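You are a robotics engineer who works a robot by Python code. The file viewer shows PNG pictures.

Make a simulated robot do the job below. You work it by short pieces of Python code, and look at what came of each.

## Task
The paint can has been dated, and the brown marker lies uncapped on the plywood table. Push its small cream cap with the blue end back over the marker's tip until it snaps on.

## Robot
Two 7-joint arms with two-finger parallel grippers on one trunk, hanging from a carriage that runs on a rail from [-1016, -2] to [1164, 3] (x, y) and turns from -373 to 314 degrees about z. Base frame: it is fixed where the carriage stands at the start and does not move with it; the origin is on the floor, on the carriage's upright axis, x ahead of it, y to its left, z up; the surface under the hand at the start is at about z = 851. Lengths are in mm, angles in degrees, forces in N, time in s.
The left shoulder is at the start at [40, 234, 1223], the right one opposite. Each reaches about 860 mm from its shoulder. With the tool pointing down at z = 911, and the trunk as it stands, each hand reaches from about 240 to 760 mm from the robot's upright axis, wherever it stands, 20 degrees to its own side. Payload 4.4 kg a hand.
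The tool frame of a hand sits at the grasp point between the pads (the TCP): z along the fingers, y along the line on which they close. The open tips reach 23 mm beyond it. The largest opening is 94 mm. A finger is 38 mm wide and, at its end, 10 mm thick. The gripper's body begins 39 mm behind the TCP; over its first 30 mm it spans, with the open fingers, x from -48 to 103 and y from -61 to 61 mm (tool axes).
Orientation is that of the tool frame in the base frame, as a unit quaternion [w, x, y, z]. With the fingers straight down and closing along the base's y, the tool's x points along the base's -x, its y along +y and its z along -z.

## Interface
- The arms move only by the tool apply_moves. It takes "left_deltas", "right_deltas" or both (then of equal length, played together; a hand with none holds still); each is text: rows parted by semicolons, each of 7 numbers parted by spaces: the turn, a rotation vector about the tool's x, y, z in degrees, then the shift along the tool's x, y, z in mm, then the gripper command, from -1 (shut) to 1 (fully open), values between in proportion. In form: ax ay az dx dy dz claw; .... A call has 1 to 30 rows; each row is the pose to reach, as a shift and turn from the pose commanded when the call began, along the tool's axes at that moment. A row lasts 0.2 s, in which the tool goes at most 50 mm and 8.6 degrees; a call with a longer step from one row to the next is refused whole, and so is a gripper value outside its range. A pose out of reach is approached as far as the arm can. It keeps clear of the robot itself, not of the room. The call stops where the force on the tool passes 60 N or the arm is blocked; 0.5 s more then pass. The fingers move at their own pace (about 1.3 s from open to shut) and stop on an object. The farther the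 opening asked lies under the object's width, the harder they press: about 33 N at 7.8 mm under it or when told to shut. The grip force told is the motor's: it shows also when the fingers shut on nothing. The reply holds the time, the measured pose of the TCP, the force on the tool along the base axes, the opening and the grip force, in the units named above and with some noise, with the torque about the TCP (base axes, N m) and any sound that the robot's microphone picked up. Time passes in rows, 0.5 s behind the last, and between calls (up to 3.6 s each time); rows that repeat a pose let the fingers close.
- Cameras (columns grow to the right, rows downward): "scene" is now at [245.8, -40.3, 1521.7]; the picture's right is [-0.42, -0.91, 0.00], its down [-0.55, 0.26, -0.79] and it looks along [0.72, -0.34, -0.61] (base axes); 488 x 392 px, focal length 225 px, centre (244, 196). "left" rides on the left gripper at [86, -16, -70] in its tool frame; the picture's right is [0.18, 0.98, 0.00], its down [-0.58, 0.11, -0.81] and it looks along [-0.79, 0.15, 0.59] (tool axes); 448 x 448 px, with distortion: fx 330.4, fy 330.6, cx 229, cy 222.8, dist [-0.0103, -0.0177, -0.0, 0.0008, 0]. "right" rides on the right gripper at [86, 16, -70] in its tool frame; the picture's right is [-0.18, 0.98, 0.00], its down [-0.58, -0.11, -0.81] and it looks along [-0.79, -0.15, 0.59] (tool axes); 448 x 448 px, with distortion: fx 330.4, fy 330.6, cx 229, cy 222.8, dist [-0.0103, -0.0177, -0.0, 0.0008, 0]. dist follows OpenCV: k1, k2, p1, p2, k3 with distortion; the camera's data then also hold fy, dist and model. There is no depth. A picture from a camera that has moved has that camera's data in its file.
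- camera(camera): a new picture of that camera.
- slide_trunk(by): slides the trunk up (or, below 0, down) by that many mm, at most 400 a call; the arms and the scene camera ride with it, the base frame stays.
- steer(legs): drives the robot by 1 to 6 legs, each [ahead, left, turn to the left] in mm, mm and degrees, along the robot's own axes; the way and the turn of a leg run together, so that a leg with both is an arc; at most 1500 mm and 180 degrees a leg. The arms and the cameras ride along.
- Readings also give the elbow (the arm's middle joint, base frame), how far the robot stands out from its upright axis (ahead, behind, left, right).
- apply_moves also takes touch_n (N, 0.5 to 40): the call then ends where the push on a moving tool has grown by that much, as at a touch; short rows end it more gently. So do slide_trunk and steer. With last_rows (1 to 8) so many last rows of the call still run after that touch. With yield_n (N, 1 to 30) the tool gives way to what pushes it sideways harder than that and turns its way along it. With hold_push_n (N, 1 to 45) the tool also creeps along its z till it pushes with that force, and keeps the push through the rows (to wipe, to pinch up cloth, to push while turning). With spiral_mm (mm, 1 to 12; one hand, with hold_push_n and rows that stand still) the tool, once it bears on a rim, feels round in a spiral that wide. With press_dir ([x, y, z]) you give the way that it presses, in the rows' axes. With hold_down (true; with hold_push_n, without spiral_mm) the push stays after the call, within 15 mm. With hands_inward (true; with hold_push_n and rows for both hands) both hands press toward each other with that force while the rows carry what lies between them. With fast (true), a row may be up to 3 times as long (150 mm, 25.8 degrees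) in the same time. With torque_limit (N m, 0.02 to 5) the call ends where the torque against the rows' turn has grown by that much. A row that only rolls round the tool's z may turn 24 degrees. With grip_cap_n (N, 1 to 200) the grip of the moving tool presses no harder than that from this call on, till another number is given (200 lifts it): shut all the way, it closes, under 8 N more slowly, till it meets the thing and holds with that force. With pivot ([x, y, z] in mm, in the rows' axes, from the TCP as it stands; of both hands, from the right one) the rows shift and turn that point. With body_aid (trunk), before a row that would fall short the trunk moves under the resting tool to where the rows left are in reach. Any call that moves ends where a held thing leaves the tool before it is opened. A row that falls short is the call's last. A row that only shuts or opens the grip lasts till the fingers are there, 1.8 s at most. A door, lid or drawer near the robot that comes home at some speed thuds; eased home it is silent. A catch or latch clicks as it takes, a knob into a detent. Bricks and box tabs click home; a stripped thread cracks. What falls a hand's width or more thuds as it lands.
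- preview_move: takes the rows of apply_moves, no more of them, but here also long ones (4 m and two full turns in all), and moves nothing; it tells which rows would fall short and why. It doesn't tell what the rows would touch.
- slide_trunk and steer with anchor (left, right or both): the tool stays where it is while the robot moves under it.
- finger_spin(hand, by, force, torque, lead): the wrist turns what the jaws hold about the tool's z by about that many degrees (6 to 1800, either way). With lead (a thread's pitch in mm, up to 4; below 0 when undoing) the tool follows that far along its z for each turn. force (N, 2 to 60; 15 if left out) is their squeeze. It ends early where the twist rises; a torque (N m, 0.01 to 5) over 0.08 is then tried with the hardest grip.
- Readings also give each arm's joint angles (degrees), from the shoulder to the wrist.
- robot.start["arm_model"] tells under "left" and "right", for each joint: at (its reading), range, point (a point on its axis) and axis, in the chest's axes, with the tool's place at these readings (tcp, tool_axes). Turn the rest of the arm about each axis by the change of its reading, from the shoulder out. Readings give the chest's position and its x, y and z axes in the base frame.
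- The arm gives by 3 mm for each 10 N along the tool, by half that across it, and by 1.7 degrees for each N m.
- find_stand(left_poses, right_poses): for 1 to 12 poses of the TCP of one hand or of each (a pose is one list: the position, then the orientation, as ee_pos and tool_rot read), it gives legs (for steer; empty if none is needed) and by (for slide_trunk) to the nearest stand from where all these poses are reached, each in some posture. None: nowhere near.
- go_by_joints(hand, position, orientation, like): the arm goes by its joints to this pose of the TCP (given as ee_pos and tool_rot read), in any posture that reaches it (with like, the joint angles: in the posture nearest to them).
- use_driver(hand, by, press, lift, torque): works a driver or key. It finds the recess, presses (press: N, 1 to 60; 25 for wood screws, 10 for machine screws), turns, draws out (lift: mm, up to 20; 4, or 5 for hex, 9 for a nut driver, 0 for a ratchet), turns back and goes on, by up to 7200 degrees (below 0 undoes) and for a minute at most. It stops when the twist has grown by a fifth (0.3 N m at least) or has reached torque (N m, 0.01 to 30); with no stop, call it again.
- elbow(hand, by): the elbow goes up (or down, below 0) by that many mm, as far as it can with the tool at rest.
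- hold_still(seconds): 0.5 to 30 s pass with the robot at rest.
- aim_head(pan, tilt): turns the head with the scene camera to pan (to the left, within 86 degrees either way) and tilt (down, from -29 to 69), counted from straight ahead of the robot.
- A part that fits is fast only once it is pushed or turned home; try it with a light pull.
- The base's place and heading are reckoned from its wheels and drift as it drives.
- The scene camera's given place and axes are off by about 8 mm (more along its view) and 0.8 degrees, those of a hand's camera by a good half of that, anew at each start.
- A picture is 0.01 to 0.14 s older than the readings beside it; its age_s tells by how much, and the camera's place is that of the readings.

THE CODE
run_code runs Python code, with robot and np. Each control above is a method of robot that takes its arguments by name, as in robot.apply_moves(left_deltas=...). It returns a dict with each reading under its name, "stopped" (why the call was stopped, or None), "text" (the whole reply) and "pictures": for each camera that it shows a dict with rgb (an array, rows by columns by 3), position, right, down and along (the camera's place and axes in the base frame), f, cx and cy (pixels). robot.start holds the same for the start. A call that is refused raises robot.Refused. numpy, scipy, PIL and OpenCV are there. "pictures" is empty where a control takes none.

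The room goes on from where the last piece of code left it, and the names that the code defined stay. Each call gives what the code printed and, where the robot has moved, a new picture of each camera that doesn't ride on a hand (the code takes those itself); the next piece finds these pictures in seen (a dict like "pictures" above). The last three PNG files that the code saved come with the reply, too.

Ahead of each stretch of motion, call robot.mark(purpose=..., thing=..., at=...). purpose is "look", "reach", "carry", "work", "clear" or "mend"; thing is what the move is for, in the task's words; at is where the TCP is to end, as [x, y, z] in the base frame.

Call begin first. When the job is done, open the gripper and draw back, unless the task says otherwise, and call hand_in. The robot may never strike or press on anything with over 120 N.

Request:
begin()

```text
The code runs in /workdir/runs/start0.
time_s: 0.0
left_ee_pos: [516.8, -31.9, 1103.3]
left_tool_rot: [0.0, 0.0, 1.0, 0.0]
left_force: [-1.0, 0.4, -1.0]
left_wrist_torque: [0.0, -0.01, -0.02]
left_width: 93.9
left_grasp_force: 0.1
left_joint angles: [74.3, 5.9, -61.5, 87.9, 71.7, -115.2, 73.9]
left_elbow: [406.0, 246.0, 1137.1]
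right_ee_pos: [340.0, -350.7, 1090.7]
right_tool_rot: [-0.001, 0.0, 1.0, -0.001]
right_force: [0.2, -0.2, 0.4]
right_wrist_torque: [-0.02, 0.0, -0.01]
right_width: 93.8
right_grasp_force: 0.0
right_joint angles: [38.8, 72.2, -25.7, 136.0, -89.4, 109.9, -124.3]
right_elbow: [142.2, -587.7, 1143.2]
trunk travel left (down, up): [-440.0, 330.0]
robot x, y, heading: [1.7, -2.2, 0.1]
stands out: [565.0, 94.0, 318.0, 667.0]
chest position: [-1.0, -0.3, 1222.7]
chest axes: [[1.0, 0.0, 0.0], [0.0, 1.0, 0.0], [0.0, 0.0, 1.0]]
head pan, tilt: [-25.1, 37.7]
at 0 s; pictures: scene
```

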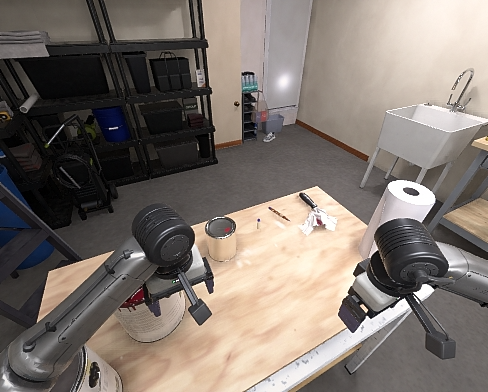

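```python
from PIL import Image
import json
print(robot.start.keys())
for c in ['scene','left','right']:
    r=robot.camera(camera=c)
    p=r['pictures'][c]
    print({k:v for k,v in p.items() if k!='rgb'})
    im=Image.fromarray(p['rgb']); im.resize((im.width*2,im.height*2),Image.LANCZOS).save(c+'.png')
print(robot.start['arm_model'])
```

```text
dict_keys(['stopped', 'text', 'time_s', 'left_ee_pos', 'left_tool_rot', 'left_force', 'left_wrist_torque', 'left_width', 'left_grasp_force', 'left_joint angles', 'left_elbow', 'right_ee_pos', 'right_tool_rot', 'right_force', 'right_wrist_torque', 'right_width', 'right_grasp_force', 'right_joint angles', 'right_elbow', 'trunk travel left (down, up)', 'robot x, y, heading', 'stands out', 'chest position', 'chest axes', 'head pan, tilt', 'pictures', 'arm_model'])
{'position': array([ 245.8,  -40.3, 1521.7]), 'right': array([-0.4246, -0.9054,  0.    ]), 'down': array([-0.5533,  0.2595, -0.7915]), 'along': array([ 0.7166, -0.3361, -0.6112]), 'f': 225.4, 'cx': 244.0, 'cy': 196.0, 'age_s': 0.039}
{'position': array([ 432.7,  -47.5, 1174.1]), 'right': array([-1.841e-01,  9.829e-01, -1.000e-04]), 'down': array([0.5817, 0.1091, 0.806 ]), 'along': array([ 0.7922,  0.1483, -0.5919]), 'f': 330.4, 'cx': 229.0, 'cy': 222.8, 'fy': 330.6, 'dist': array([-0.0103, -0.0177, -0.    ,  0.0008,  0.    ]), 'model': 'radial', 'age_s': 0.027}
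{'position': array([ 254.4, -334.4, 1160.3]), 'right': array([ 1.847e-01,  9.828e-01, -4.000e-04]), 'down': array([ 0.581 , -0.1088,  0.8066]), 'along': array([ 0.7927, -0.1493, -0.5911]), 'f': 330.4, 'cx': 229.0, 'cy': 222.8, 'fy': 330.6, 'dist': array([-0.0103, -0.0177, -0.    ,  0.0008,  0.    ]), 'model': 'radial', 'age_s': 0.039}
{'left': {'at': [74.35, 5.95, -61.48, 87.94, 71.72, -115.17, 73.92], 'range': [[-66.0, 170.0], [-23.0, 147.0], [-147.0, 147.0], [2.0, 144.0], [-164.0, 164.0], [-115.0, 115.0], [-172.0, 172.0]], 'point': [[40.0, 161.4, 0.0], [40.0, 234.4, 0.0], [147.6, 246.0, -30.1], [405.4, 245.8, -86.9], [461.2, 159.5, -51.4], [516.7, -33.0, 42.7], [516.7, -33.0, -12.3]], 'axis': [[0.0, -1.0, 0.0], [0.2698, 0.0, 0.9629], [-0.9577, -0.1036, 0.2683], [-0.1894, -0.4749, -0.8594], [-0.2507, 0.8696, -0.4253], [-0.9609, -0.277, 0.0], [0.0, 0.0, 1.0]], 'slides': [False, False, False, False, False, False, False], 'tcp': [516.7, -33.0, -119.3], 'tool_axes': [[-1.0, 0.0, 0.0], [0.0, 1.0, 0.0], [0.0, 0.0, -1.0]]}, 'right': {'at': [38.77, 72.2, -25.67, 136.03, -89.44, 109.88, -124.27], 'range': [[-66.0, 170.0], [-23.0, 147.0], [-147.0, 147.0], [2.0, 144.0], [-164.0, 164.0], [-115.0, 115.0], [-172.0, 172.0]], 'point': [[40.0, -161.4, 0.0], [40.0, -234.3, 0.0], [61.5, -341.3, -26.8], [141.8, -586.8, -81.7], [222.7, -523.5, -45.9], [339.9, -351.5, 29.3], [339.9, -351.5, -25.7]], 'axis': [[0.0, -1.0, 0.0], [-0.7796, 0.0, -0.6262], [0.1915, -0.9521, -0.2384], [-0.1996, -0.2756, 0.9403], [0.5294, 0.7772, 0.3401], [-0.8265, 0.563, -0.0001], [0.0001, 0.0, -1.0]], 'slides': [False, False, False, False, False, False, False], 'tcp': [339.9, -351.5, -132.7], 'tool_axes': [[-1.0, -0.0001, -0.0001], [-0.0001, 1.0, 0.0], [0.0001, 0.0, -1.0]]}}
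at 0 s; pictures: scene.png, left.png, right.png
```

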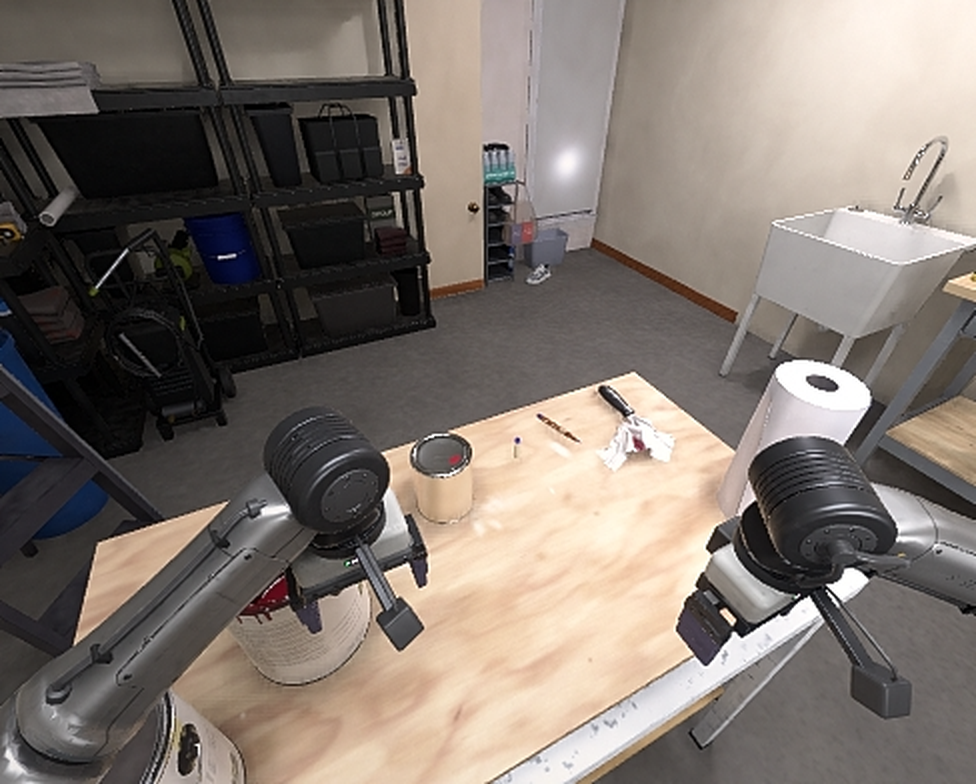

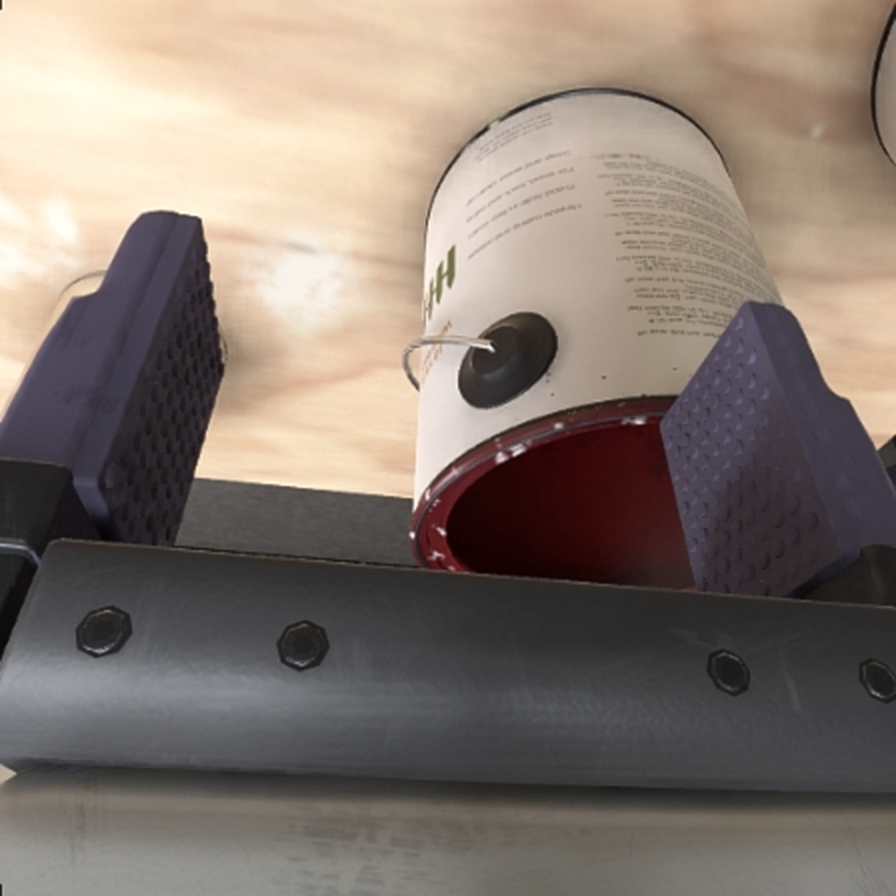

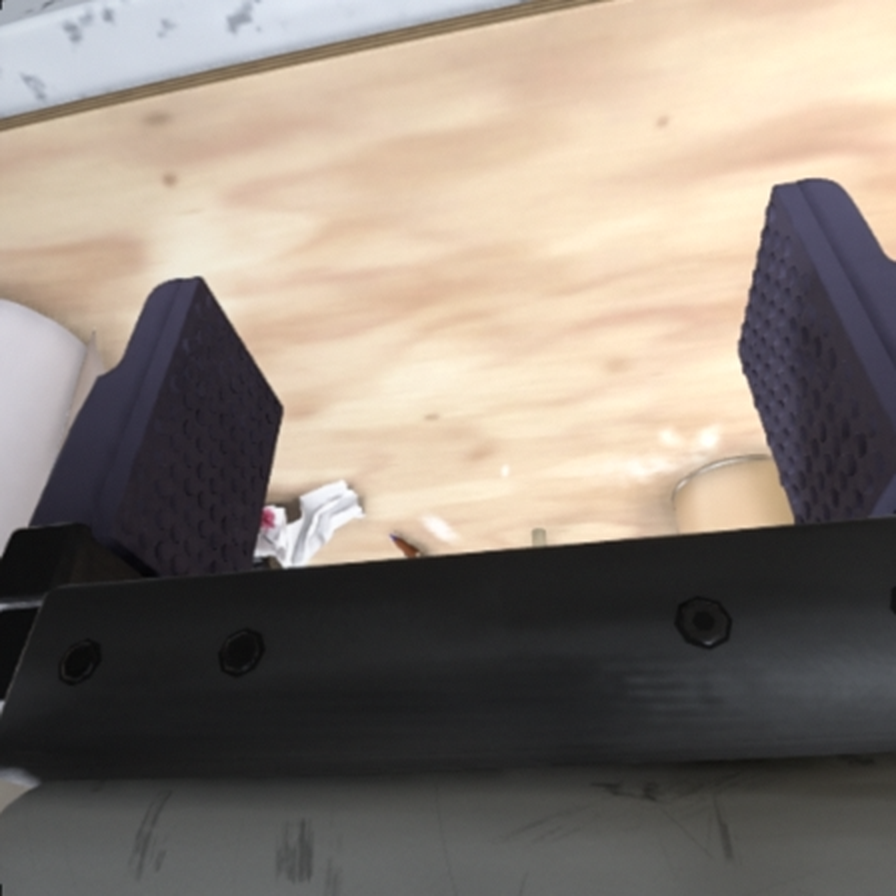

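```python
import cv2
from scipy.spatial.transform import Rotation as Rot
def ray(p,u,v):
    fy=p.get('fy',p['f'])
    if 'dist' in p:
        K=np.array([[p['f'],0,p['cx']],[0,fy,p['cy']],[0,0,1.]])
        xy=cv2.undistortPoints(np.array([[[u,v]]],float),K,np.array(p['dist'],float))[0,0]
    else: xy=[(u-p['cx'])/p['f'],(v-p['cy'])/fy]
    d=np.array(p['along'])+xy[0]*np.array(p['right'])+xy[1]*np.array(p['down'])
    return np.array(p['position']),d/np.linalg.norm(d)
def onz(p,u,v,z):
    o,d=ray(p,u,v); return o+d*(z-o[2])/d[2]
def proj(p,X):
    q=np.array(X,float)-p['position']; x,y,z=q@p['right'],q@p['down'],q@p['along']
    x/=z;y/=z
    if 'dist' in p:
        k1,k2,p1,p2,k3=p['dist']; r2=x*x+y*y; s=1+k1*r2+k2*r2*r2
        x,y=x*s+2*p1*x*y+p2*(r2+2*x*x), y*s+p1*(r2+2*y*y)+2*p2*x*y
    return np.array([p['cx']+p['f']*x,p['cy']+p.get('fy',p['f'])*y])
def avgpic(c,n=6):
    ps=[robot.camera(camera=c)['pictures'][c] for i in range(n)]
    p=dict(ps[-1]); p['rgb']=np.mean([q['rgb'].astype(float) for q in ps],0).round().astype(np.uint8)
    return p
from PIL import ImageDraw
def crop(p,box,s,name,grid=10,pts=[]):
    x0,y0,x1,y1=box
    im=Image.fromarray(p['rgb']).crop(box).resize(((x1-x0)*s,(y1-y0)*s),Image.BICUBIC)
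    d=ImageDraw.Draw(im)
    for x in range((x0//grid+1)*grid,x1,grid):
        d.line([((x-x0+.5)*s,0),((x-x0+.5)*s,6)],fill=(255,0,0)); d.text(((x-x0+.5)*s+2,6),str(x),fill=(255,0,0))
    for y in range((y0//grid+1)*grid,y1,grid):
        d.line([(0,(y-y0+.5)*s),(6,(y-y0+.5)*s)],fill=(255,0,0)); d.text((8,(y-y0+.5)*s-4),str(y),fill=(255,0,0))
    for q in pts:
        X=(q[0]-x0+.5)*s;Y=(q[1]-y0+.5)*s
        d.ellipse([X-2,Y-2,X+2,Y+2],fill=(0,255,0))
    im.save(name)
S0=avgpic('scene',10); R0=avgpic('right',8)
crop(S0,(240,180,345,250),10,'a.png')
crop(R0,(170,240,290,300),8,'b.png')
```

```text
at 0 s; pictures: a.png, b.png
```

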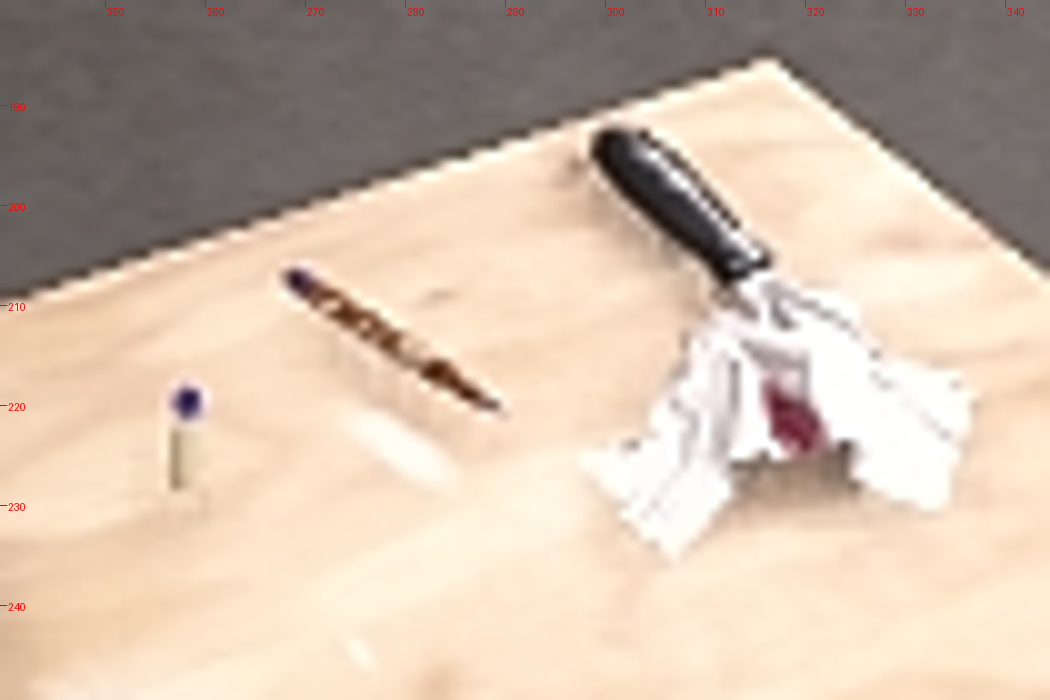

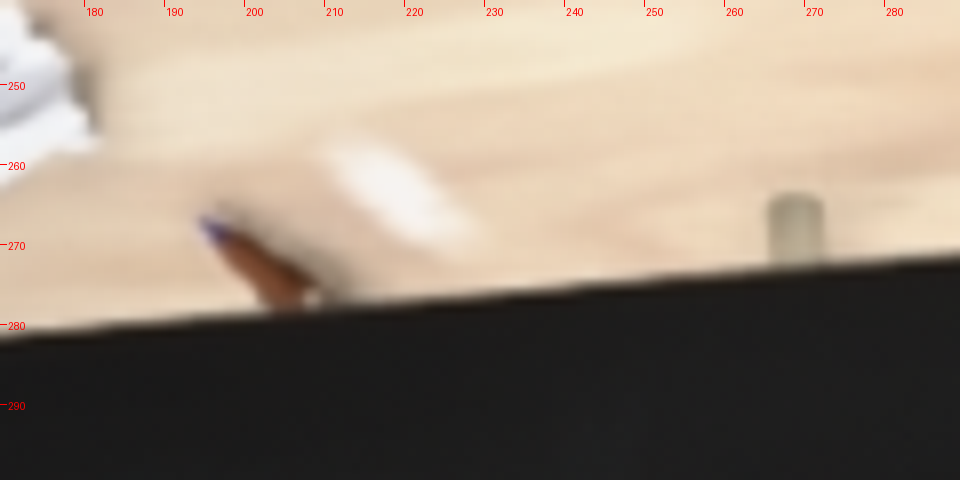

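```python
np.set_printoptions(precision=2,suppress=True)
def tri(obs):
    A=np.zeros((3,3));b=np.zeros(3)
    rs=[ray(*o) for o in obs]
    for o,d in rs:
        M=np.eye(3)-np.outer(d,d);A+=M;b+=M@o
    X=np.linalg.solve(A,b)
    return X,[np.linalg.norm(np.cross(X-o,d)) for o,d in rs]
print('tip',tri([(S0,289.5,220.5),(R0,194.3,266.5)]),onz(S0,289.5,220.5,857),onz(R0,194.3,266.5,857))
print('capbase',tri([(S0,258,228),(R0,268.8,265)]),onz(S0,258,228,851),onz(R0,268.8,265,851))
print('tail',onz(S0,268,206.7,857))
cb=onz(S0,258,228,851)
for h in (30,40,45,50,55): print(h,proj(S0,cb+[0,0,h]))
for n,(u,v,z) in dict(corner=(316.5,185.5,851),cornerL=(49,271,851),scrA=(300,194,860),scrB=(314,207,860),ragL=(298,225,855),ragF=(306,235,851),ragR=(334,230,851),can=(223,251,851),towel=(376,256,851),bigcan=(152,320,851),edge1=(250,389,851),edge2=(345,333,851)).items():
    print(n,onz(S0,u,v,z))
print('towel top', [onz(S0,411,192,z) for z in (1100,1130,1150)])
print('can top', [onz(S0,220,227,z) for z in (950,970,990)])
```

```text
tip (array([ 786.59, -503.46,  858.95]), [np.float64(2.671071185853577), np.float64(2.671071185853473)]) [ 789.92 -508.07  857.  ] [ 786.71 -501.57  857.  ]
capbase (array([ 803.46, -363.38,  860.26]), [np.float64(1.8295552054283055), np.float64(1.8295552054281283)]) [ 812.78 -369.82  851.  ] [ 817.73 -362.79  851.  ]
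tail [ 906.76 -470.8   857.  ]
30 [258.29 222.76]
40 [258.39 220.97]
45 [258.44 220.06]
50 [258.48 219.15]
55 [258.53 218.23]
corner [ 953.25 -787.    851.  ]
cornerL [935.87 368.86 851.  ]
scrA [ 920.47 -657.28  860.  ]
scrB [ 813.72 -655.96  860.  ]
ragL [ 754.16 -526.16  855.  ]
ragF [ 697.69 -524.62  851.  ]
ragR [ 671.4  -644.79  851.  ]
can [ 763.75 -197.42  851.  ]
towel [ 507.47 -690.89  851.  ]
bigcan [621.01  72.62 851.  ]
edge1 [ 366.28 -112.11  851.  ]
edge2 [ 362.49 -398.94  851.  ]
towel top [array([ 536.63, -754.62, 1100.  ]), array([ 515.94, -703.8 , 1130.  ]), array([ 502.15, -669.92, 1150.  ])]
can top [array([ 790.23, -202.27,  950.  ]), array([ 771.19, -196.61,  970.  ]), array([ 752.14, -190.94,  990.  ])]
at 0 s; pictures: none, as the robot has not moved
```

```python
from scipy.optimize import least_squares
AM=robot.start['arm_model']
def fk(h,q):
    m=AM[h];R=np.eye(3);t=np.zeros(3);pts=[]
    for i in range(7):
        p=np.array(m['point'][i]);a=np.array(m['axis'][i]);a=a/np.linalg.norm(a)
        pts.append(R@p+t)
        Ri=Rot.from_rotvec(a*np.radians(q[i]-m['at'][i])).as_matrix()
        t=R@(p-Ri@p)+t;R=R@Ri
    return R@np.array(m['tcp'])+t,R@np.array(m['tool_axes']).T,np.array(pts)
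def ik(h,P,Rm,stand,q0=None,w=0.02):
    x,hd,z=stand;C=Rot.from_euler('z',hd,degrees=True).as_matrix();c=np.array([x,0,z])
    Pl=C.T@(np.array(P)-c);Rl=C.T@Rm
    rg=np.array(AM[h]['range']);mid=rg.mean(1);half=(rg[:,1]-rg[:,0])/2
    q0=np.clip(AM[h]['at'] if q0 is None else q0,rg[:,0]+.1,rg[:,1]-.1)
    def f(q):
        p,R,_=fk(h,q)
        return np.r_[p-Pl,np.degrees(Rot.from_matrix(R@Rl.T).as_rotvec())*3,((q-mid)/half)**3*1.0]
    s=least_squares(f,q0,bounds=(rg[:,0],rg[:,1]),max_nfev=150)
    pts=fk(h,s.x)[2]@C.T+c
    return s.x,np.linalg.norm(s.fun[:6]),np.min(half-abs(s.x-mid)),pts[3]
def Rdown(az):
    a=np.radians(az);x=np.array([np.cos(a),np.sin(a),0]);z=np.array([0,0,-1.]);return np.c_[x,np.cross(z,x),z]
for stand in [(500,-55,1350),(560,-62,1350),(620,-70,1350),(560,-62,1400)]:
    print(stand)
    for az in (196,16):
        print(' L marker',az,*ik('left',[855,-486,872],Rdown(az),stand))
    for az in (106,150,196):
        print(' R cap',az,*ik('right',[812,-366,900],Rdown(az),stand))
```

```text
(500, -55, 1350)
 L marker 196 [ 56.69  -1.61 -77.72  38.39  58.81 -71.91 112.41] 0.003865069141780507 21.387581083447756 [ 862.33 -180.53 1150.41]
 L marker 16 [ 57.81  -1.4  -81.25  38.39  62.1  -70.77 -66.91] 0.00463131838779769 21.596807605897922 [ 864.87 -182.38 1154.99]
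 R cap 106 [  64.24    5.7  -101.74   74.83 -112.32   70.67  -85.34] 0.0018501736168935977 28.702067468973922 [ 518.07 -445.94 1180.93]
 R cap 150 [  65.94    5.31 -104.43   74.83 -110.24   68.83 -128.57] 0.0022154938780153655 28.307526593686518 [ 522.38 -448.16 1189.65]
 R cap 196 [  72.98    2.73 -115.83   74.83 -101.24   60.61 -172.  ] 0.01840121905440798 3.950617610826157e-12 [ 543.16 -452.07 1227.06]
(560, -62, 1350)
 L marker 196 [ 52.12   6.94 -74.81  56.18  53.32 -76.89 126.43] 0.0022485373143922216 29.94388415511716 [ 940.65 -184.13 1125.96]
 L marker 16 [ 56.5    7.74 -84.41  56.18  61.28 -72.64 -50.74] 0.0016181578501691595 30.739836620980945 [ 950.67 -193.84 1145.38]
 R cap 106 [  63.77    6.69 -103.4    81.99 -114.85   71.54  -85.47] 0.0019230177505476422 29.688485809982623 [ 516.79 -446.24 1177.52]
 R cap 150 [  65.88    6.13 -106.43   81.99 -112.67   69.28 -128.41] 0.002039102691716957 29.12957275070908 [ 522.25 -449.59 1188.42]
 R cap 196 [  71.31    4.11 -114.38   81.99 -106.88   63.09 -171.98] 0.008559262374406061 0.019887714675576262 [ 538.44 -455.12 1217.4 ]
(620, -70, 1350)
 L marker 196 [ 45.33  12.08 -67.16  68.01  45.9  -82.7  135.78] 0.0029500457165604053 32.30229087500618 [ 994.44 -197.01 1096.91]
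 L marker 16 [ 55.54  14.42 -86.3   68.01  60.24 -73.36 -37.07] 0.0012344507101751554 37.42390944875753 [1017.99 -223.93 1142.01]
 R cap 106 [  63.29    6.96 -104.87   87.3  -116.98   72.38  -87.86] 0.0020427423042672435 29.962571782471407 [ 512.58 -434.77 1174.03]
 R cap 150 [  65.88    6.19 -108.36   87.3  -114.6    69.62 -130.45] 0.002064064904878315 29.191700345738923 [ 519.21 -439.79 1187.53]
 R cap 196 [  75.17    1.91 -121.18   87.31 -105.73   58.71 -172.  ] 0.014464161449332031 2.842170943040401e-14 [ 549.65 -449.81 1238.28]
(560, -62, 1400)
 L marker 196 [ 48.8    1.82 -72.01  43.71  49.86 -70.79 120.18] 0.0023652595099098216 24.8165920655442 [ 905.42 -188.55 1160.08]
 L marker 16 [ 51.63   2.52 -80.02  43.71  56.85 -68.11 -57.69] 0.002635946250223205 25.52209920902802 [ 912.84 -194.88 1171.18]
 R cap 106 [  58.18    4.78 -102.99   74.1  -118.34   68.36  -89.43] 0.0020506086513316386 27.77747794286047 [ 519.4  -424.35 1195.84]
 R cap 150 [  60.5     4.16 -106.7    74.1  -115.59   65.92 -132.08] 0.002319662248711936 27.161249141299876 [ 525.81 -428.89 1207.15]
 R cap 196 [  74.55   -3.56 -130.66   74.12  -96.74   48.33 -172.  ] 0.07676557855597972 5.684341886080802e-14 [ 579.37 -435.35 1281.12]
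at 0 s; pictures: none, as the robot has not moved
```

```python
def quat(R):
    q=Rot.from_matrix(R).as_quat();return [float(q[3]),float(q[0]),float(q[1]),float(q[2])]
def Rq(q): return Rot.from_quat([q[1],q[2],q[3],q[0]]).as_matrix()
def mate(J,az,el,roll=0):
    RL=Rdown(az)@Rot.from_euler('y',el,degrees=True).as_matrix()
    u=RL[:,0]
    z=-u; x=RL[:,1]; RR=np.c_[x,np.cross(z,x),z]@Rot.from_euler('z',roll,degrees=True).as_matrix()
    PL=np.array(J)-u*72-RL[:,2]*15; PR=np.array(J)+u*60
    return PL,RL,PR,RR
stand=(560,-62,1370)
for az in (196,208):
  for el in (30,45,55):
    for roll in (0,-45):
        PL,RL,PR,RR=mate([790,-430,1050],az,el,roll)
        print(az,el,roll,'u',RL[:,0],'xR',RR[:,0]);
        if roll==0: print('  L',*ik('left',PL,RL,stand))
        print('  R',*ik('right',PR,RR,stand))
PL,RL,PR,RR=mate([790,-430,1050],200,45,0)
r=robot.find_stand(left_poses=[[855,-486,872]+quat(Rdown(196)),list(map(float,PL))+quat(RL)],right_poses=[[812,-366,900]+quat(Rdown(120)),list(map(float,PR))+quat(RR)])
print(r['text'] if isinstance(r,dict) else r)
```

```text
196 30 0 u [-0.83 -0.24  0.5 ] xR [-0.28  0.96  0.  ]
  L [ 55.54  31.99 -73.13  93.31  83.47 -68.15 130.68] 0.0021695543382399323 41.320813197662716 [1069.93  -91.35 1188.74]
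  R [  51.05   42.29  -74.44  108.71  -94.75   31.16 -119.86] 0.0015893007811564116 35.2945273593033 [ 280.12 -462.03 1189.56]
196 30 -45 u [-0.83 -0.24  0.5 ] xR [-0.53  0.58 -0.61]
  R [  57.15   43.21  -82.51  108.71  -92.27   25.98 -164.18] 0.01486262519701705 7.824607449287896 [ 282.57 -475.34 1213.79]
196 45 0 u [-0.68 -0.19  0.71] xR [-0.28  0.96  0.  ]
  L [ 47.13  31.25 -65.17  88.4   93.34 -63.15 117.43] 0.0011627174564471322 51.847623944149426 [1055.16  -70.09 1151.73]
  R [  60.37   39.05  -79.48  110.27 -105.5    45.37 -102.47] 0.0010898887875371304 33.732962155944904 [ 312.66 -485.54 1221.57]
196 45 -45 u [-0.68 -0.19  0.71] xR [-0.68  0.54 -0.5 ]
  R [  71.68   39.54  -94.01  110.27 -102.63   35.75 -143.76] 0.004500777624670616 28.237719755253693 [ 319.9  -504.16 1270.88]
196 55 0 u [-0.55 -0.16  0.82] xR [-0.28  0.96  0.  ]
  L [ 40.4   28.49 -57.21  84.19  98.98 -63.93 108.2 ] 0.0008384078594683573 51.06961980609806 [1032.97  -59.22 1120.73]
  R [  67.2    35.48  -84.1   109.5  -106.53   54.21  -95.89] 0.0011840654579722896 34.50222467716837 [ 342.81 -499.59 1247.77]
196 55 -45 u [-0.55 -0.16  0.82] xR [-0.75  0.52 -0.41]
  R [  74.54   35.6   -93.43  109.5  -104.03   47.68 -138.59] 0.002724250166144803 33.41040641329366 [ 347.63 -510.   1282.17]
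208 30 0 u [-0.76 -0.41  0.5 ] xR [-0.47  0.88  0.  ]
  L [ 42.21  30.37 -56.83 100.23  68.65 -75.18 143.46] 0.003525463292435255 28.540104928904782 [1044.91  -57.72 1132.32]
  R [  41.27   35.28  -56.18  100.79  -84.17   52.4  -141.59] 0.0036781378985013403 30.405190925375393 [ 305.15 -435.32 1140.36]
208 30 -45 u [-0.76 -0.41  0.5 ] xR [-0.64  0.46 -0.61]
  R [  50.49   39.43  -69.72  105.61  -90.     42.02 -172.  ] 22.86474605989633 6.3257914462155895e-09 [ 296.7  -462.24 1182.39]
208 45 0 u [-0.62 -0.33  0.71] xR [-0.47  0.88  0.  ]
  L [ 35.55  30.33 -51.83  96.55  77.78 -64.19 131.76] 0.0023629555192843754 40.23821848258558 [1032.86  -32.68 1108.09]
  R [  59.88   36.99  -76.37  103.78  -90.58   51.06 -124.57] 0.0016433686015474623 40.218400080237004 [ 325.07 -485.48 1217.07]
208 45 -45 u [-0.62 -0.33  0.71] xR [-0.77  0.39 -0.5 ]
  R [  60.32   37.07  -76.96  103.78  -90.32   50.65 -169.56] 0.00967796244965492 2.436743357734798 [ 325.09 -486.36 1219.04]
208 55 0 u [-0.51 -0.27  0.82] xR [-0.47  0.88  0.  ]
  L [ 33.    30.02 -51.2   92.91  87.64 -57.08 121.86] 0.001528341563969163 50.13647725555158 [1026.18  -23.58 1098.48]
  R [  67.89   34.27  -83.44  104.24  -94.89   56.19 -115.34] 0.0008717135054360863 39.76013298543553 [ 351.28 -501.01 1250.21]
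208 55 -45 u [-0.51 -0.27  0.82] xR [-0.84  0.35 -0.41]
  R [  70.7    34.46  -87.16  104.24  -93.29   53.56 -160.1 ] 0.00670338717934192 11.896460053909067 [ 352.49 -505.3  1263.55]
legs: [[897.7, 2.1, 0.0], [0.0, 0.0, -90.0]]
by: 0.0
at 0 s; pictures: scene
```

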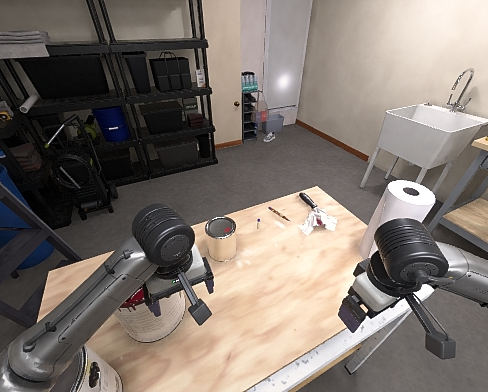

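```python
q=quat(Rdown(180))
for x in (1000,1100,1200,1300):
    r=robot.find_stand(left_poses=[[x,230,950]+q],right_poses=[[x,-230,950]+q]);print(x,r['text'].replace('\n',' '))
r=robot.find_stand(left_poses=[[855,-486,872]+quat(Rdown(196))]);print(r['text'])
r=robot.find_stand(left_poses=[[855,-486,872]+quat(Rdown(196))],right_poses=[[812,-366,900]+quat(Rdown(120))]);print(r['text'])
L0=avgpic('left',3)
print('big can rim',[onz(S0,130,298,z) for z in (1020,1045,1070)], onz(S0,150,342,851),onz(L0,295,44,851),[onz(L0,300,202,z) for z in (1020,1045,1070)])
```

```text
1000 legs: [[447.7, 1.0, 0.0]] by: 100.0
1100 legs: [[597.7, 1.4, 0.0]] by: 100.0
1200 legs: [[672.7, 1.6, 0.0]] by: 100.0
1300 legs: [[747.7, 1.7, 0.0]] by: 100.0
legs: [[297.7, 0.7, 0.0], [0.0, 0.0, -90.0]]
by: -100.0
legs: [[672.7, 1.6, 0.0], [0.0, 0.0, -90.0]]
by: 100.0
big can rim [array([ 598.23,   83.53, 1020.  ]), array([ 580.67,   77.35, 1045.  ]), array([ 563.11,   71.18, 1070.  ])] [565.24  84.77 851.  ] [570.42  42.23 851.  ] [array([ 604.4 ,   37.06, 1020.  ]), array([ 576.54,   23.35, 1045.  ]), array([ 548.69,    9.63, 1070.  ])]
at 0 s; pictures: scene
```

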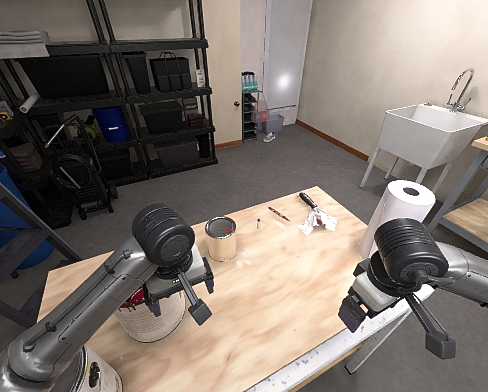

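```python
robot.mark(purpose='reach',thing='brown marker and its cap',at=[764,-490,1263])
r=robot.slide_trunk(by=160);print(r['stopped'],r['left_ee_pos'],r['right_ee_pos'],r['chest position'])
if not r['stopped']:
    r=robot.steer(legs=[[600,1.4,0],[0,0,-68]]);print(r['text'])
    robot.mark(purpose='look',thing='brown marker and its cap',at=list(r['left_ee_pos']))
    r=robot.aim_head(pan=0,tilt=69);print(r['text'])
S1=avgpic('scene',8);L1=avgpic('left',6);R1=avgpic('right',6)
for n,p in (('scene',S1),('left',L1),('right',R1)):
    im=Image.fromarray(p['rgb']); im.resize((im.width*2,im.height*2),Image.LANCZOS).save(n+'.png')
```

```text
None [516.3, -33.5, 1264.1] [339.8, -350.6, 1249.3] [-0.0, -0.1, 1383.5]
time_s: 8.9
left_ee_pos: [761.8, -492.7, 1263.5]
left_tool_rot: [0.0, 0.567, 0.824, 0.001]
left_force: [0.1, -0.2, -0.3]
left_wrist_torque: [0.0, 0.01, 0.05]
left_width: 93.9
left_grasp_force: 0.0
left_joint angles: [74.3, 5.9, -61.4, 88.0, 71.6, -115.3, 73.9]
left_elbow: [980.5, -290.5, 1294.1]
right_ee_pos: [400.4, -440.5, 1250.4]
right_tool_rot: [0.0, 0.567, 0.824, 0.0]
right_force: [-0.2, 0.1, -1.0]
right_wrist_torque: [-0.03, -0.02, -0.04]
right_width: 93.8
right_grasp_force: 0.0
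right_joint angles: [38.7, 72.3, -25.7, 136.1, -89.5, 109.8, -124.3]
right_elbow: [111.7, -338.4, 1303.1]
trunk travel left (down, up): [-601.0, 169.0]
robot x, y, heading: [608.9, 1.5, -69.1]
stands out: [565.0, 94.0, 318.0, 667.0]
chest position: [607.8, 1.0, 1383.7]
chest axes: [[0.357, -0.9341, -0.0001], [0.9341, 0.357, -0.0002], [0.0002, 0.0, 1.0]]
head pan, tilt: [-25.1, 37.7]
time_s: 10.3
left_ee_pos: [762.1, -492.3, 1263.9]
left_tool_rot: [0.0, 0.566, 0.824, 0.001]
left_force: [1.1, -0.1, -0.7]
left_wrist_torque: [-0.01, -0.02, -0.01]
left_width: 93.9
left_grasp_force: 0.0
left_joint angles: [74.3, 6.0, -61.4, 88.0, 71.6, -115.2, 73.9]
left_elbow: [983.6, -289.1, 1295.4]
right_ee_pos: [401.1, -441.3, 1250.5]
right_tool_rot: [0.0, 0.567, 0.824, 0.0]
right_force: [0.1, -0.1, 0.8]
right_wrist_torque: [-0.01, -0.02, 0.03]
right_width: 93.8
right_grasp_force: 0.1
right_joint angles: [38.7, 72.2, -25.7, 136.0, -89.5, 109.8, -124.3]
right_elbow: [109.8, -344.5, 1304.0]
trunk travel left (down, up): [-601.0, 169.0]
robot x, y, heading: [608.9, 1.5, -69.0]
stands out: [565.0, 94.0, 318.0, 667.0]
chest position: [608.0, 1.0, 1383.7]
chest axes: [[0.3582, -0.9337, 0.0], [0.9337, 0.3582, 0.0], [0.0, 0.0, 1.0]]
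head pan, tilt: [0.0, 68.8]
at 10 s; pictures: scene, scene.png, left.png, right.png
```

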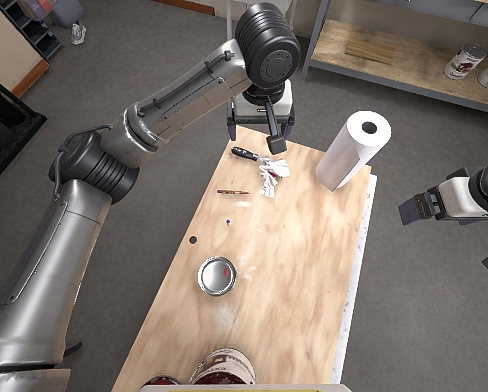

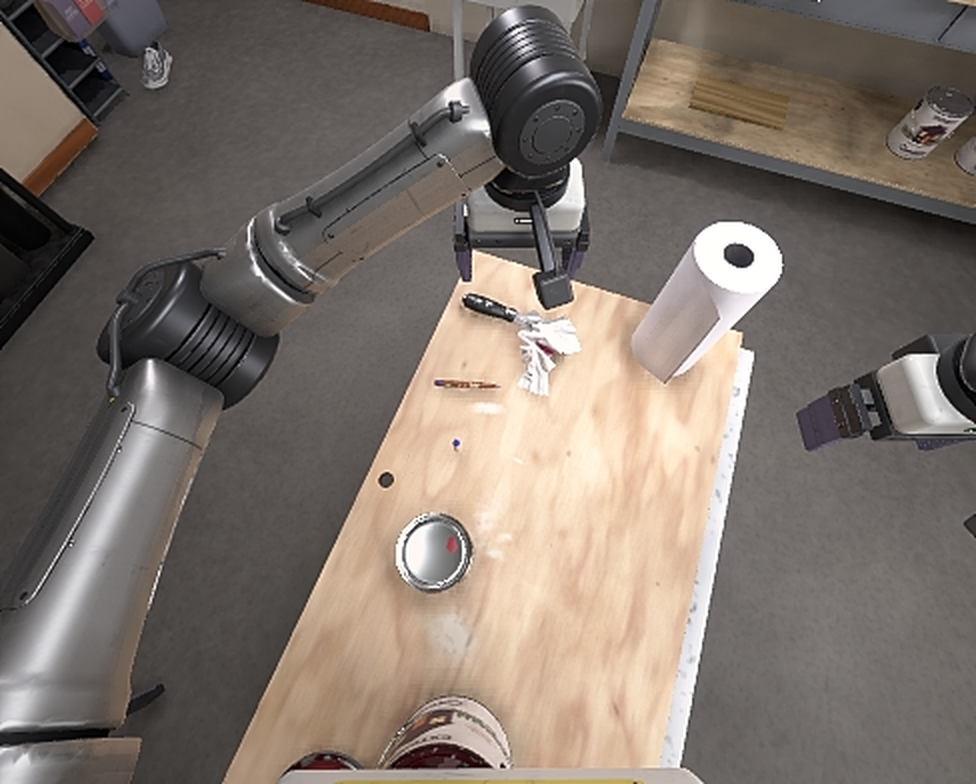

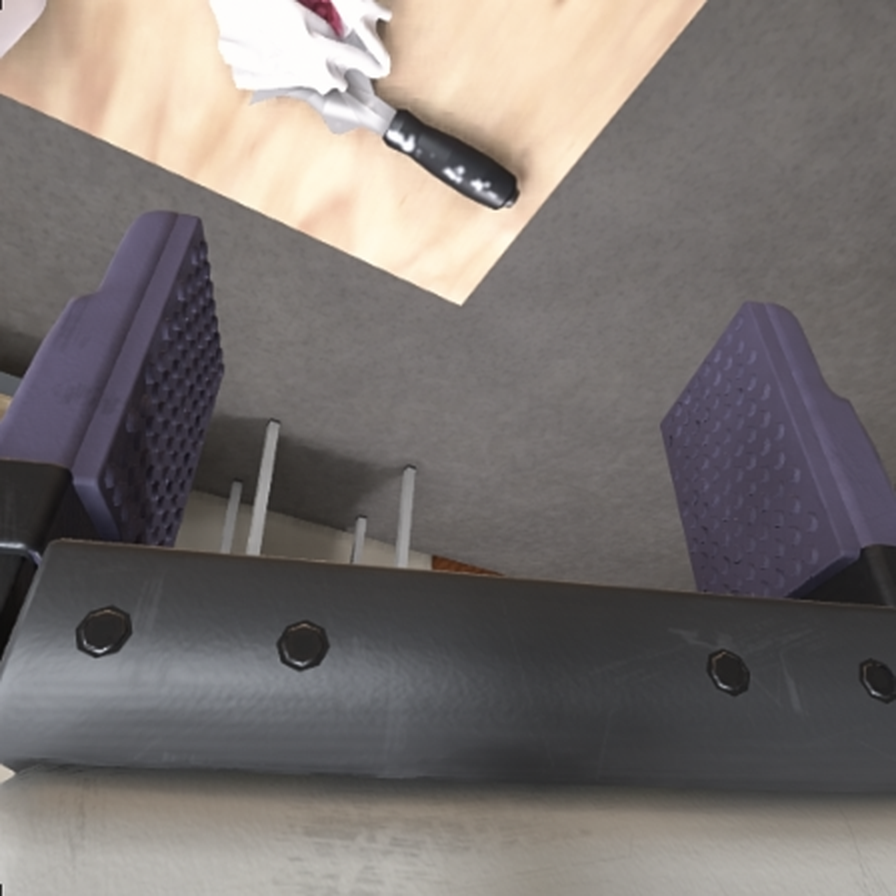

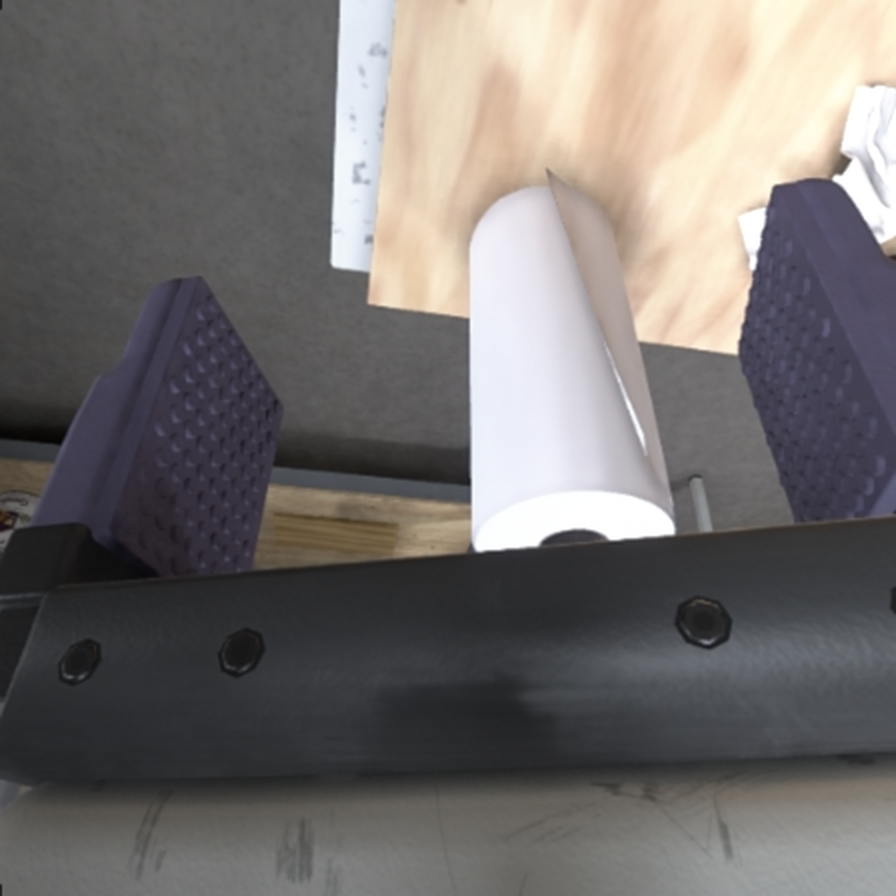

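```python
crop(S1,(205,175,275,235),14,'a.png',pts=[proj(S1,[788,-505,857]),proj(S1,[907,-471,857]),proj(S1,[812,-366,851]),proj(S1,[812,-366,901])])
print(S1['position'])
print(onz(S1,249.5,192.7,857),onz(S1,217,190.7,857),onz(S1,227.7,220.7,899))
print('towel top',tri([(S0,411,191),(S1,369.5,127.5)]))
print('can top',tri([(S0,220,227),(S1,216.5,276)]))
```

```text
[ 686.6 -203.4 1639.1]
[ 780.94 -506.28  857.  ] [ 897.72 -470.07  857.  ] [ 808.85 -368.02  899.  ]
towel top (array([ 511.66, -689.67, 1140.71]), [np.float64(0.3071479800761881), np.float64(0.30714798007614963)])
can top (array([ 764.4 , -194.25,  977.26]), [np.float64(0.32869795841785343), np.float64(0.3286979584178846)])
at 10 s; pictures: a.png
```

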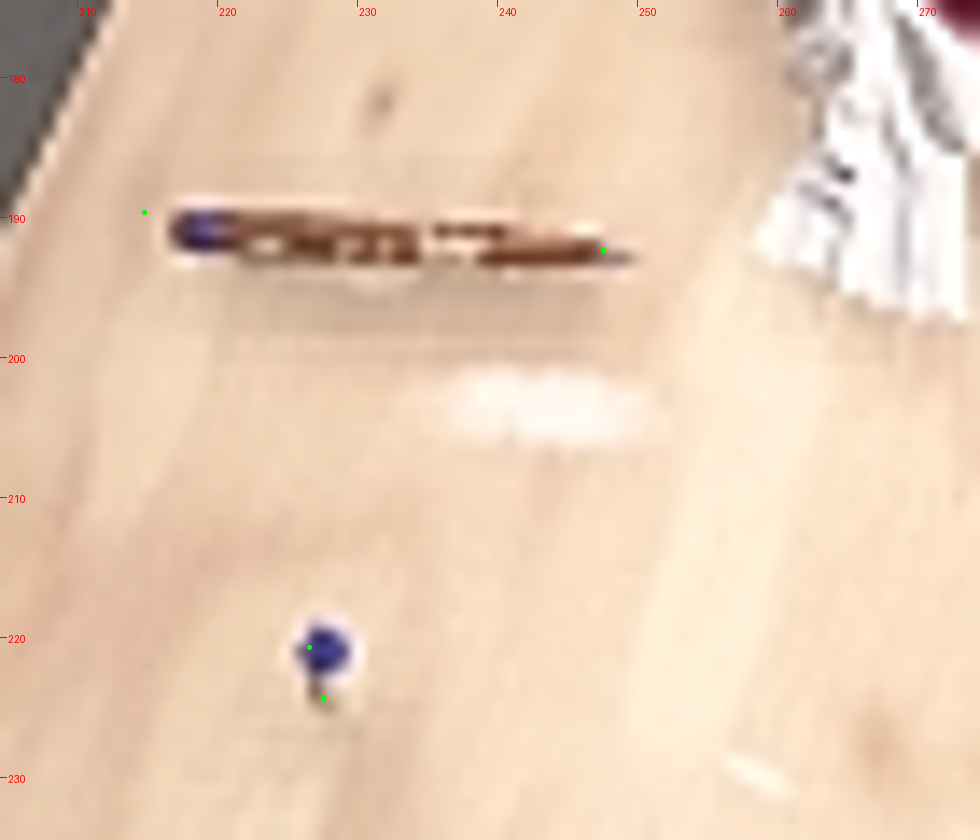

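```python
from scipy.spatial.transform import Slerp
from scipy.special import comb
r=robot.camera(camera='left');print([k for k in r.keys()]);print(r['text'])
CAM={'left':(np.array([86,-16,-70.]),),'right':(np.array([86,16,-70.]),)}
def rows_for(P0,R0,ctrl,R1,g0,g1,n,rspan=(0,1),gspan=(0,0.7)):
    pts=np.array([P0]+[np.array(c,float) for c in ctrl]);k=len(pts)-1
    rv=Rot.from_matrix(R0.T@R1).as_rotvec(degrees=True);out=[]
    sm=lambda t:(lambda t:t*t*(3-2*t))(min(1,max(0,t)))
    for i in range(1,n+1):
        t=i/n;s=sm(t)
        P=sum(comb(k,j)*s**j*(1-s)**(k-j)*pts[j] for j in range(k+1))
        a=rv*sm((t-rspan[0])/(rspan[1]-rspan[0]));g=g0+(g1-g0)*min(1,max(0,(t-gspan[0])/(gspan[1]-gspan[0])))
        out.append(np.r_[a,R0.T@(P-P0),g])
    return '; '.join(' '.join('%.3f'%v for v in o) for o in out)
cmd={'left':[np.array([762,-492.5,1263.7]),Rq([0,.5665,.824,.0005])],'right':[np.array([400.8,-440.9,1250.5]),Rq([0,.567,.824,0])]}
lrows=rows_for(*cmd['left'],[[775,-500,1080],[794,-502,955]],Rdown(197),1,0.1,17)
rrows=rows_for(*cmd['right'],[[540,-380,1200],[640,-340,1080]],Rdown(155),1,0.1,17)
print(robot.preview_move(left_deltas=lrows,right_deltas=rrows)['text'])
```

```text
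['stopped', 'text', 'taken', 'pictures']
taken
every row is in reach
at 10 s; pictures: scene
```

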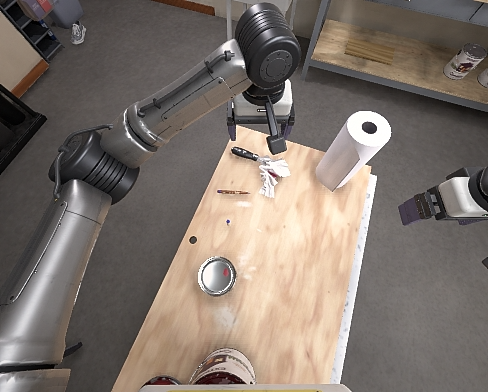

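```python
def avgpic(c,n=8):
    ps=[robot.camera(camera=c)['pictures'][c] for i in range(n)]
    p=dict(ps[-1]); p['rgb']=np.mean([q['rgb'].astype(float) for q in ps],0).round().astype(np.uint8)
    for k in ('position','right','down','along'): p[k]=np.mean([q[k] for q in ps],0)
    p['sd']=np.std([q['position'] for q in ps],0)
    return p
def show(p,n,s=2):
    im=Image.fromarray(p['rgb']); im.resize((im.width*s,im.height*s),Image.LANCZOS).save(n+'.png')
robot.mark(purpose='reach',thing='brown marker',at=[851,-484,875])
r=robot.apply_moves(left_deltas=lrows,right_deltas=rrows);print(r['text']);r2=r
cmd['left']=[np.array([794,-502,955.]),Rdown(197)];cmd['right']=[np.array([640,-340,1080.]),Rdown(155)]
print(r['pictures'].keys())
S2=avgpic('scene');L2=avgpic('left');R2=avgpic('right')
print(L2['sd'],L2['position'])
show(L2,'left');show(R2,'right')
```

```text
time_s: 14.2
left_ee_pos: [794.3, -501.9, 955.9]
left_tool_rot: [0.001, -0.149, 0.989, 0.001]
left_force: [0.0, -0.4, -0.4]
left_wrist_torque: [0.02, 0.0, -0.02]
left_width: 51.7
left_grasp_force: 0.0
left_joint angles: [55.7, 8.3, -79.4, 69.0, 56.6, -82.6, 145.9]
left_elbow: [973.7, -236.0, 1178.9]
right_ee_pos: [640.9, -340.1, 1080.9]
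right_tool_rot: [-0.001, 0.215, 0.977, -0.002]
right_force: [0.3, 0.8, 0.8]
right_wrist_torque: [-0.02, -0.05, -0.01]
right_width: 52.2
right_grasp_force: 0.1
right_joint angles: [57.3, 33.6, -82.8, 130.3, -118.3, 98.5, -131.3]
right_elbow: [334.4, -445.2, 1210.2]
left joints allow a turn about the tool's z of: [320.0, -60.0]
right joints allow a turn about the tool's z of: [310.0, -50.0]
trunk travel left (down, up): [-601.0, 169.0]
robot x, y, heading: [608.9, 1.5, -69.0]
stands out: [590.0, 94.0, 333.0, 483.0]
chest position: [608.0, 0.9, 1383.9]
chest axes: [[0.3582, -0.9337, 0.0], [0.9337, 0.3582, 0.0], [0.0, 0.0, 1.0]]
head pan, tilt: [0.0, 68.8]
dict_keys([])
[0. 0. 0.] [ 717.3 -541.  1025.6]
at 14 s; pictures: scene, left.png, right.png
```

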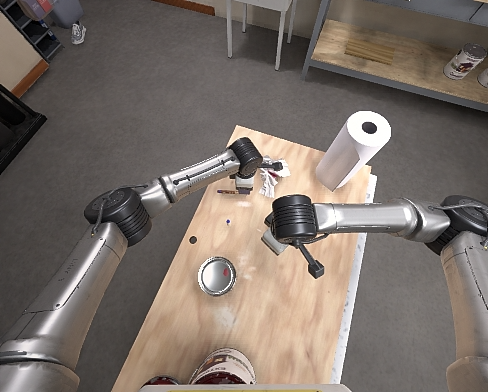

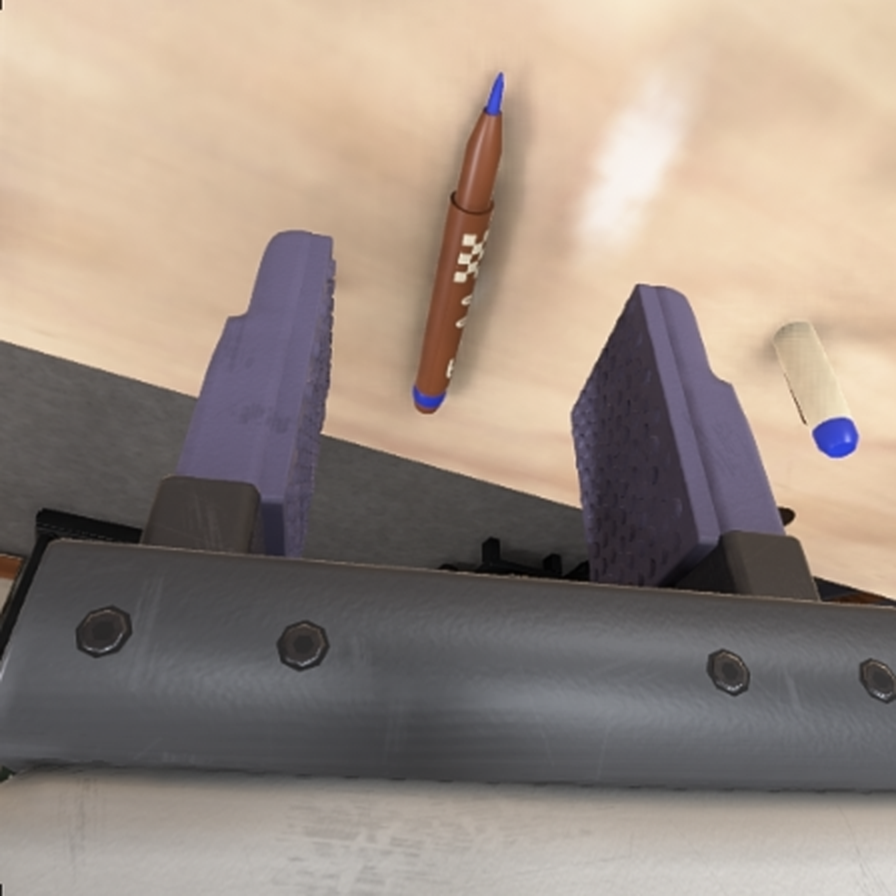

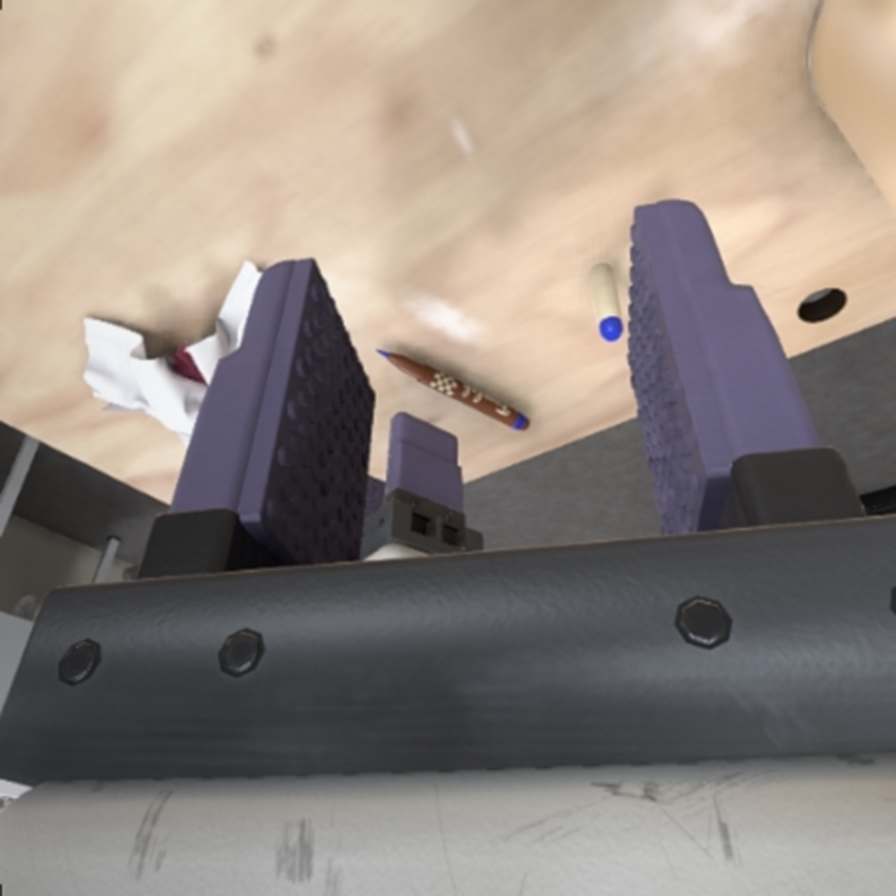

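```python
crop(L2,(190,25,280,215),5,'a.png')
crop(L2,(370,150,448,240),10,'b.png')
crop(R2,(180,120,325,260),7,'c.png')
```

```text
at 14 s; pictures: a.png, b.png, c.png
```

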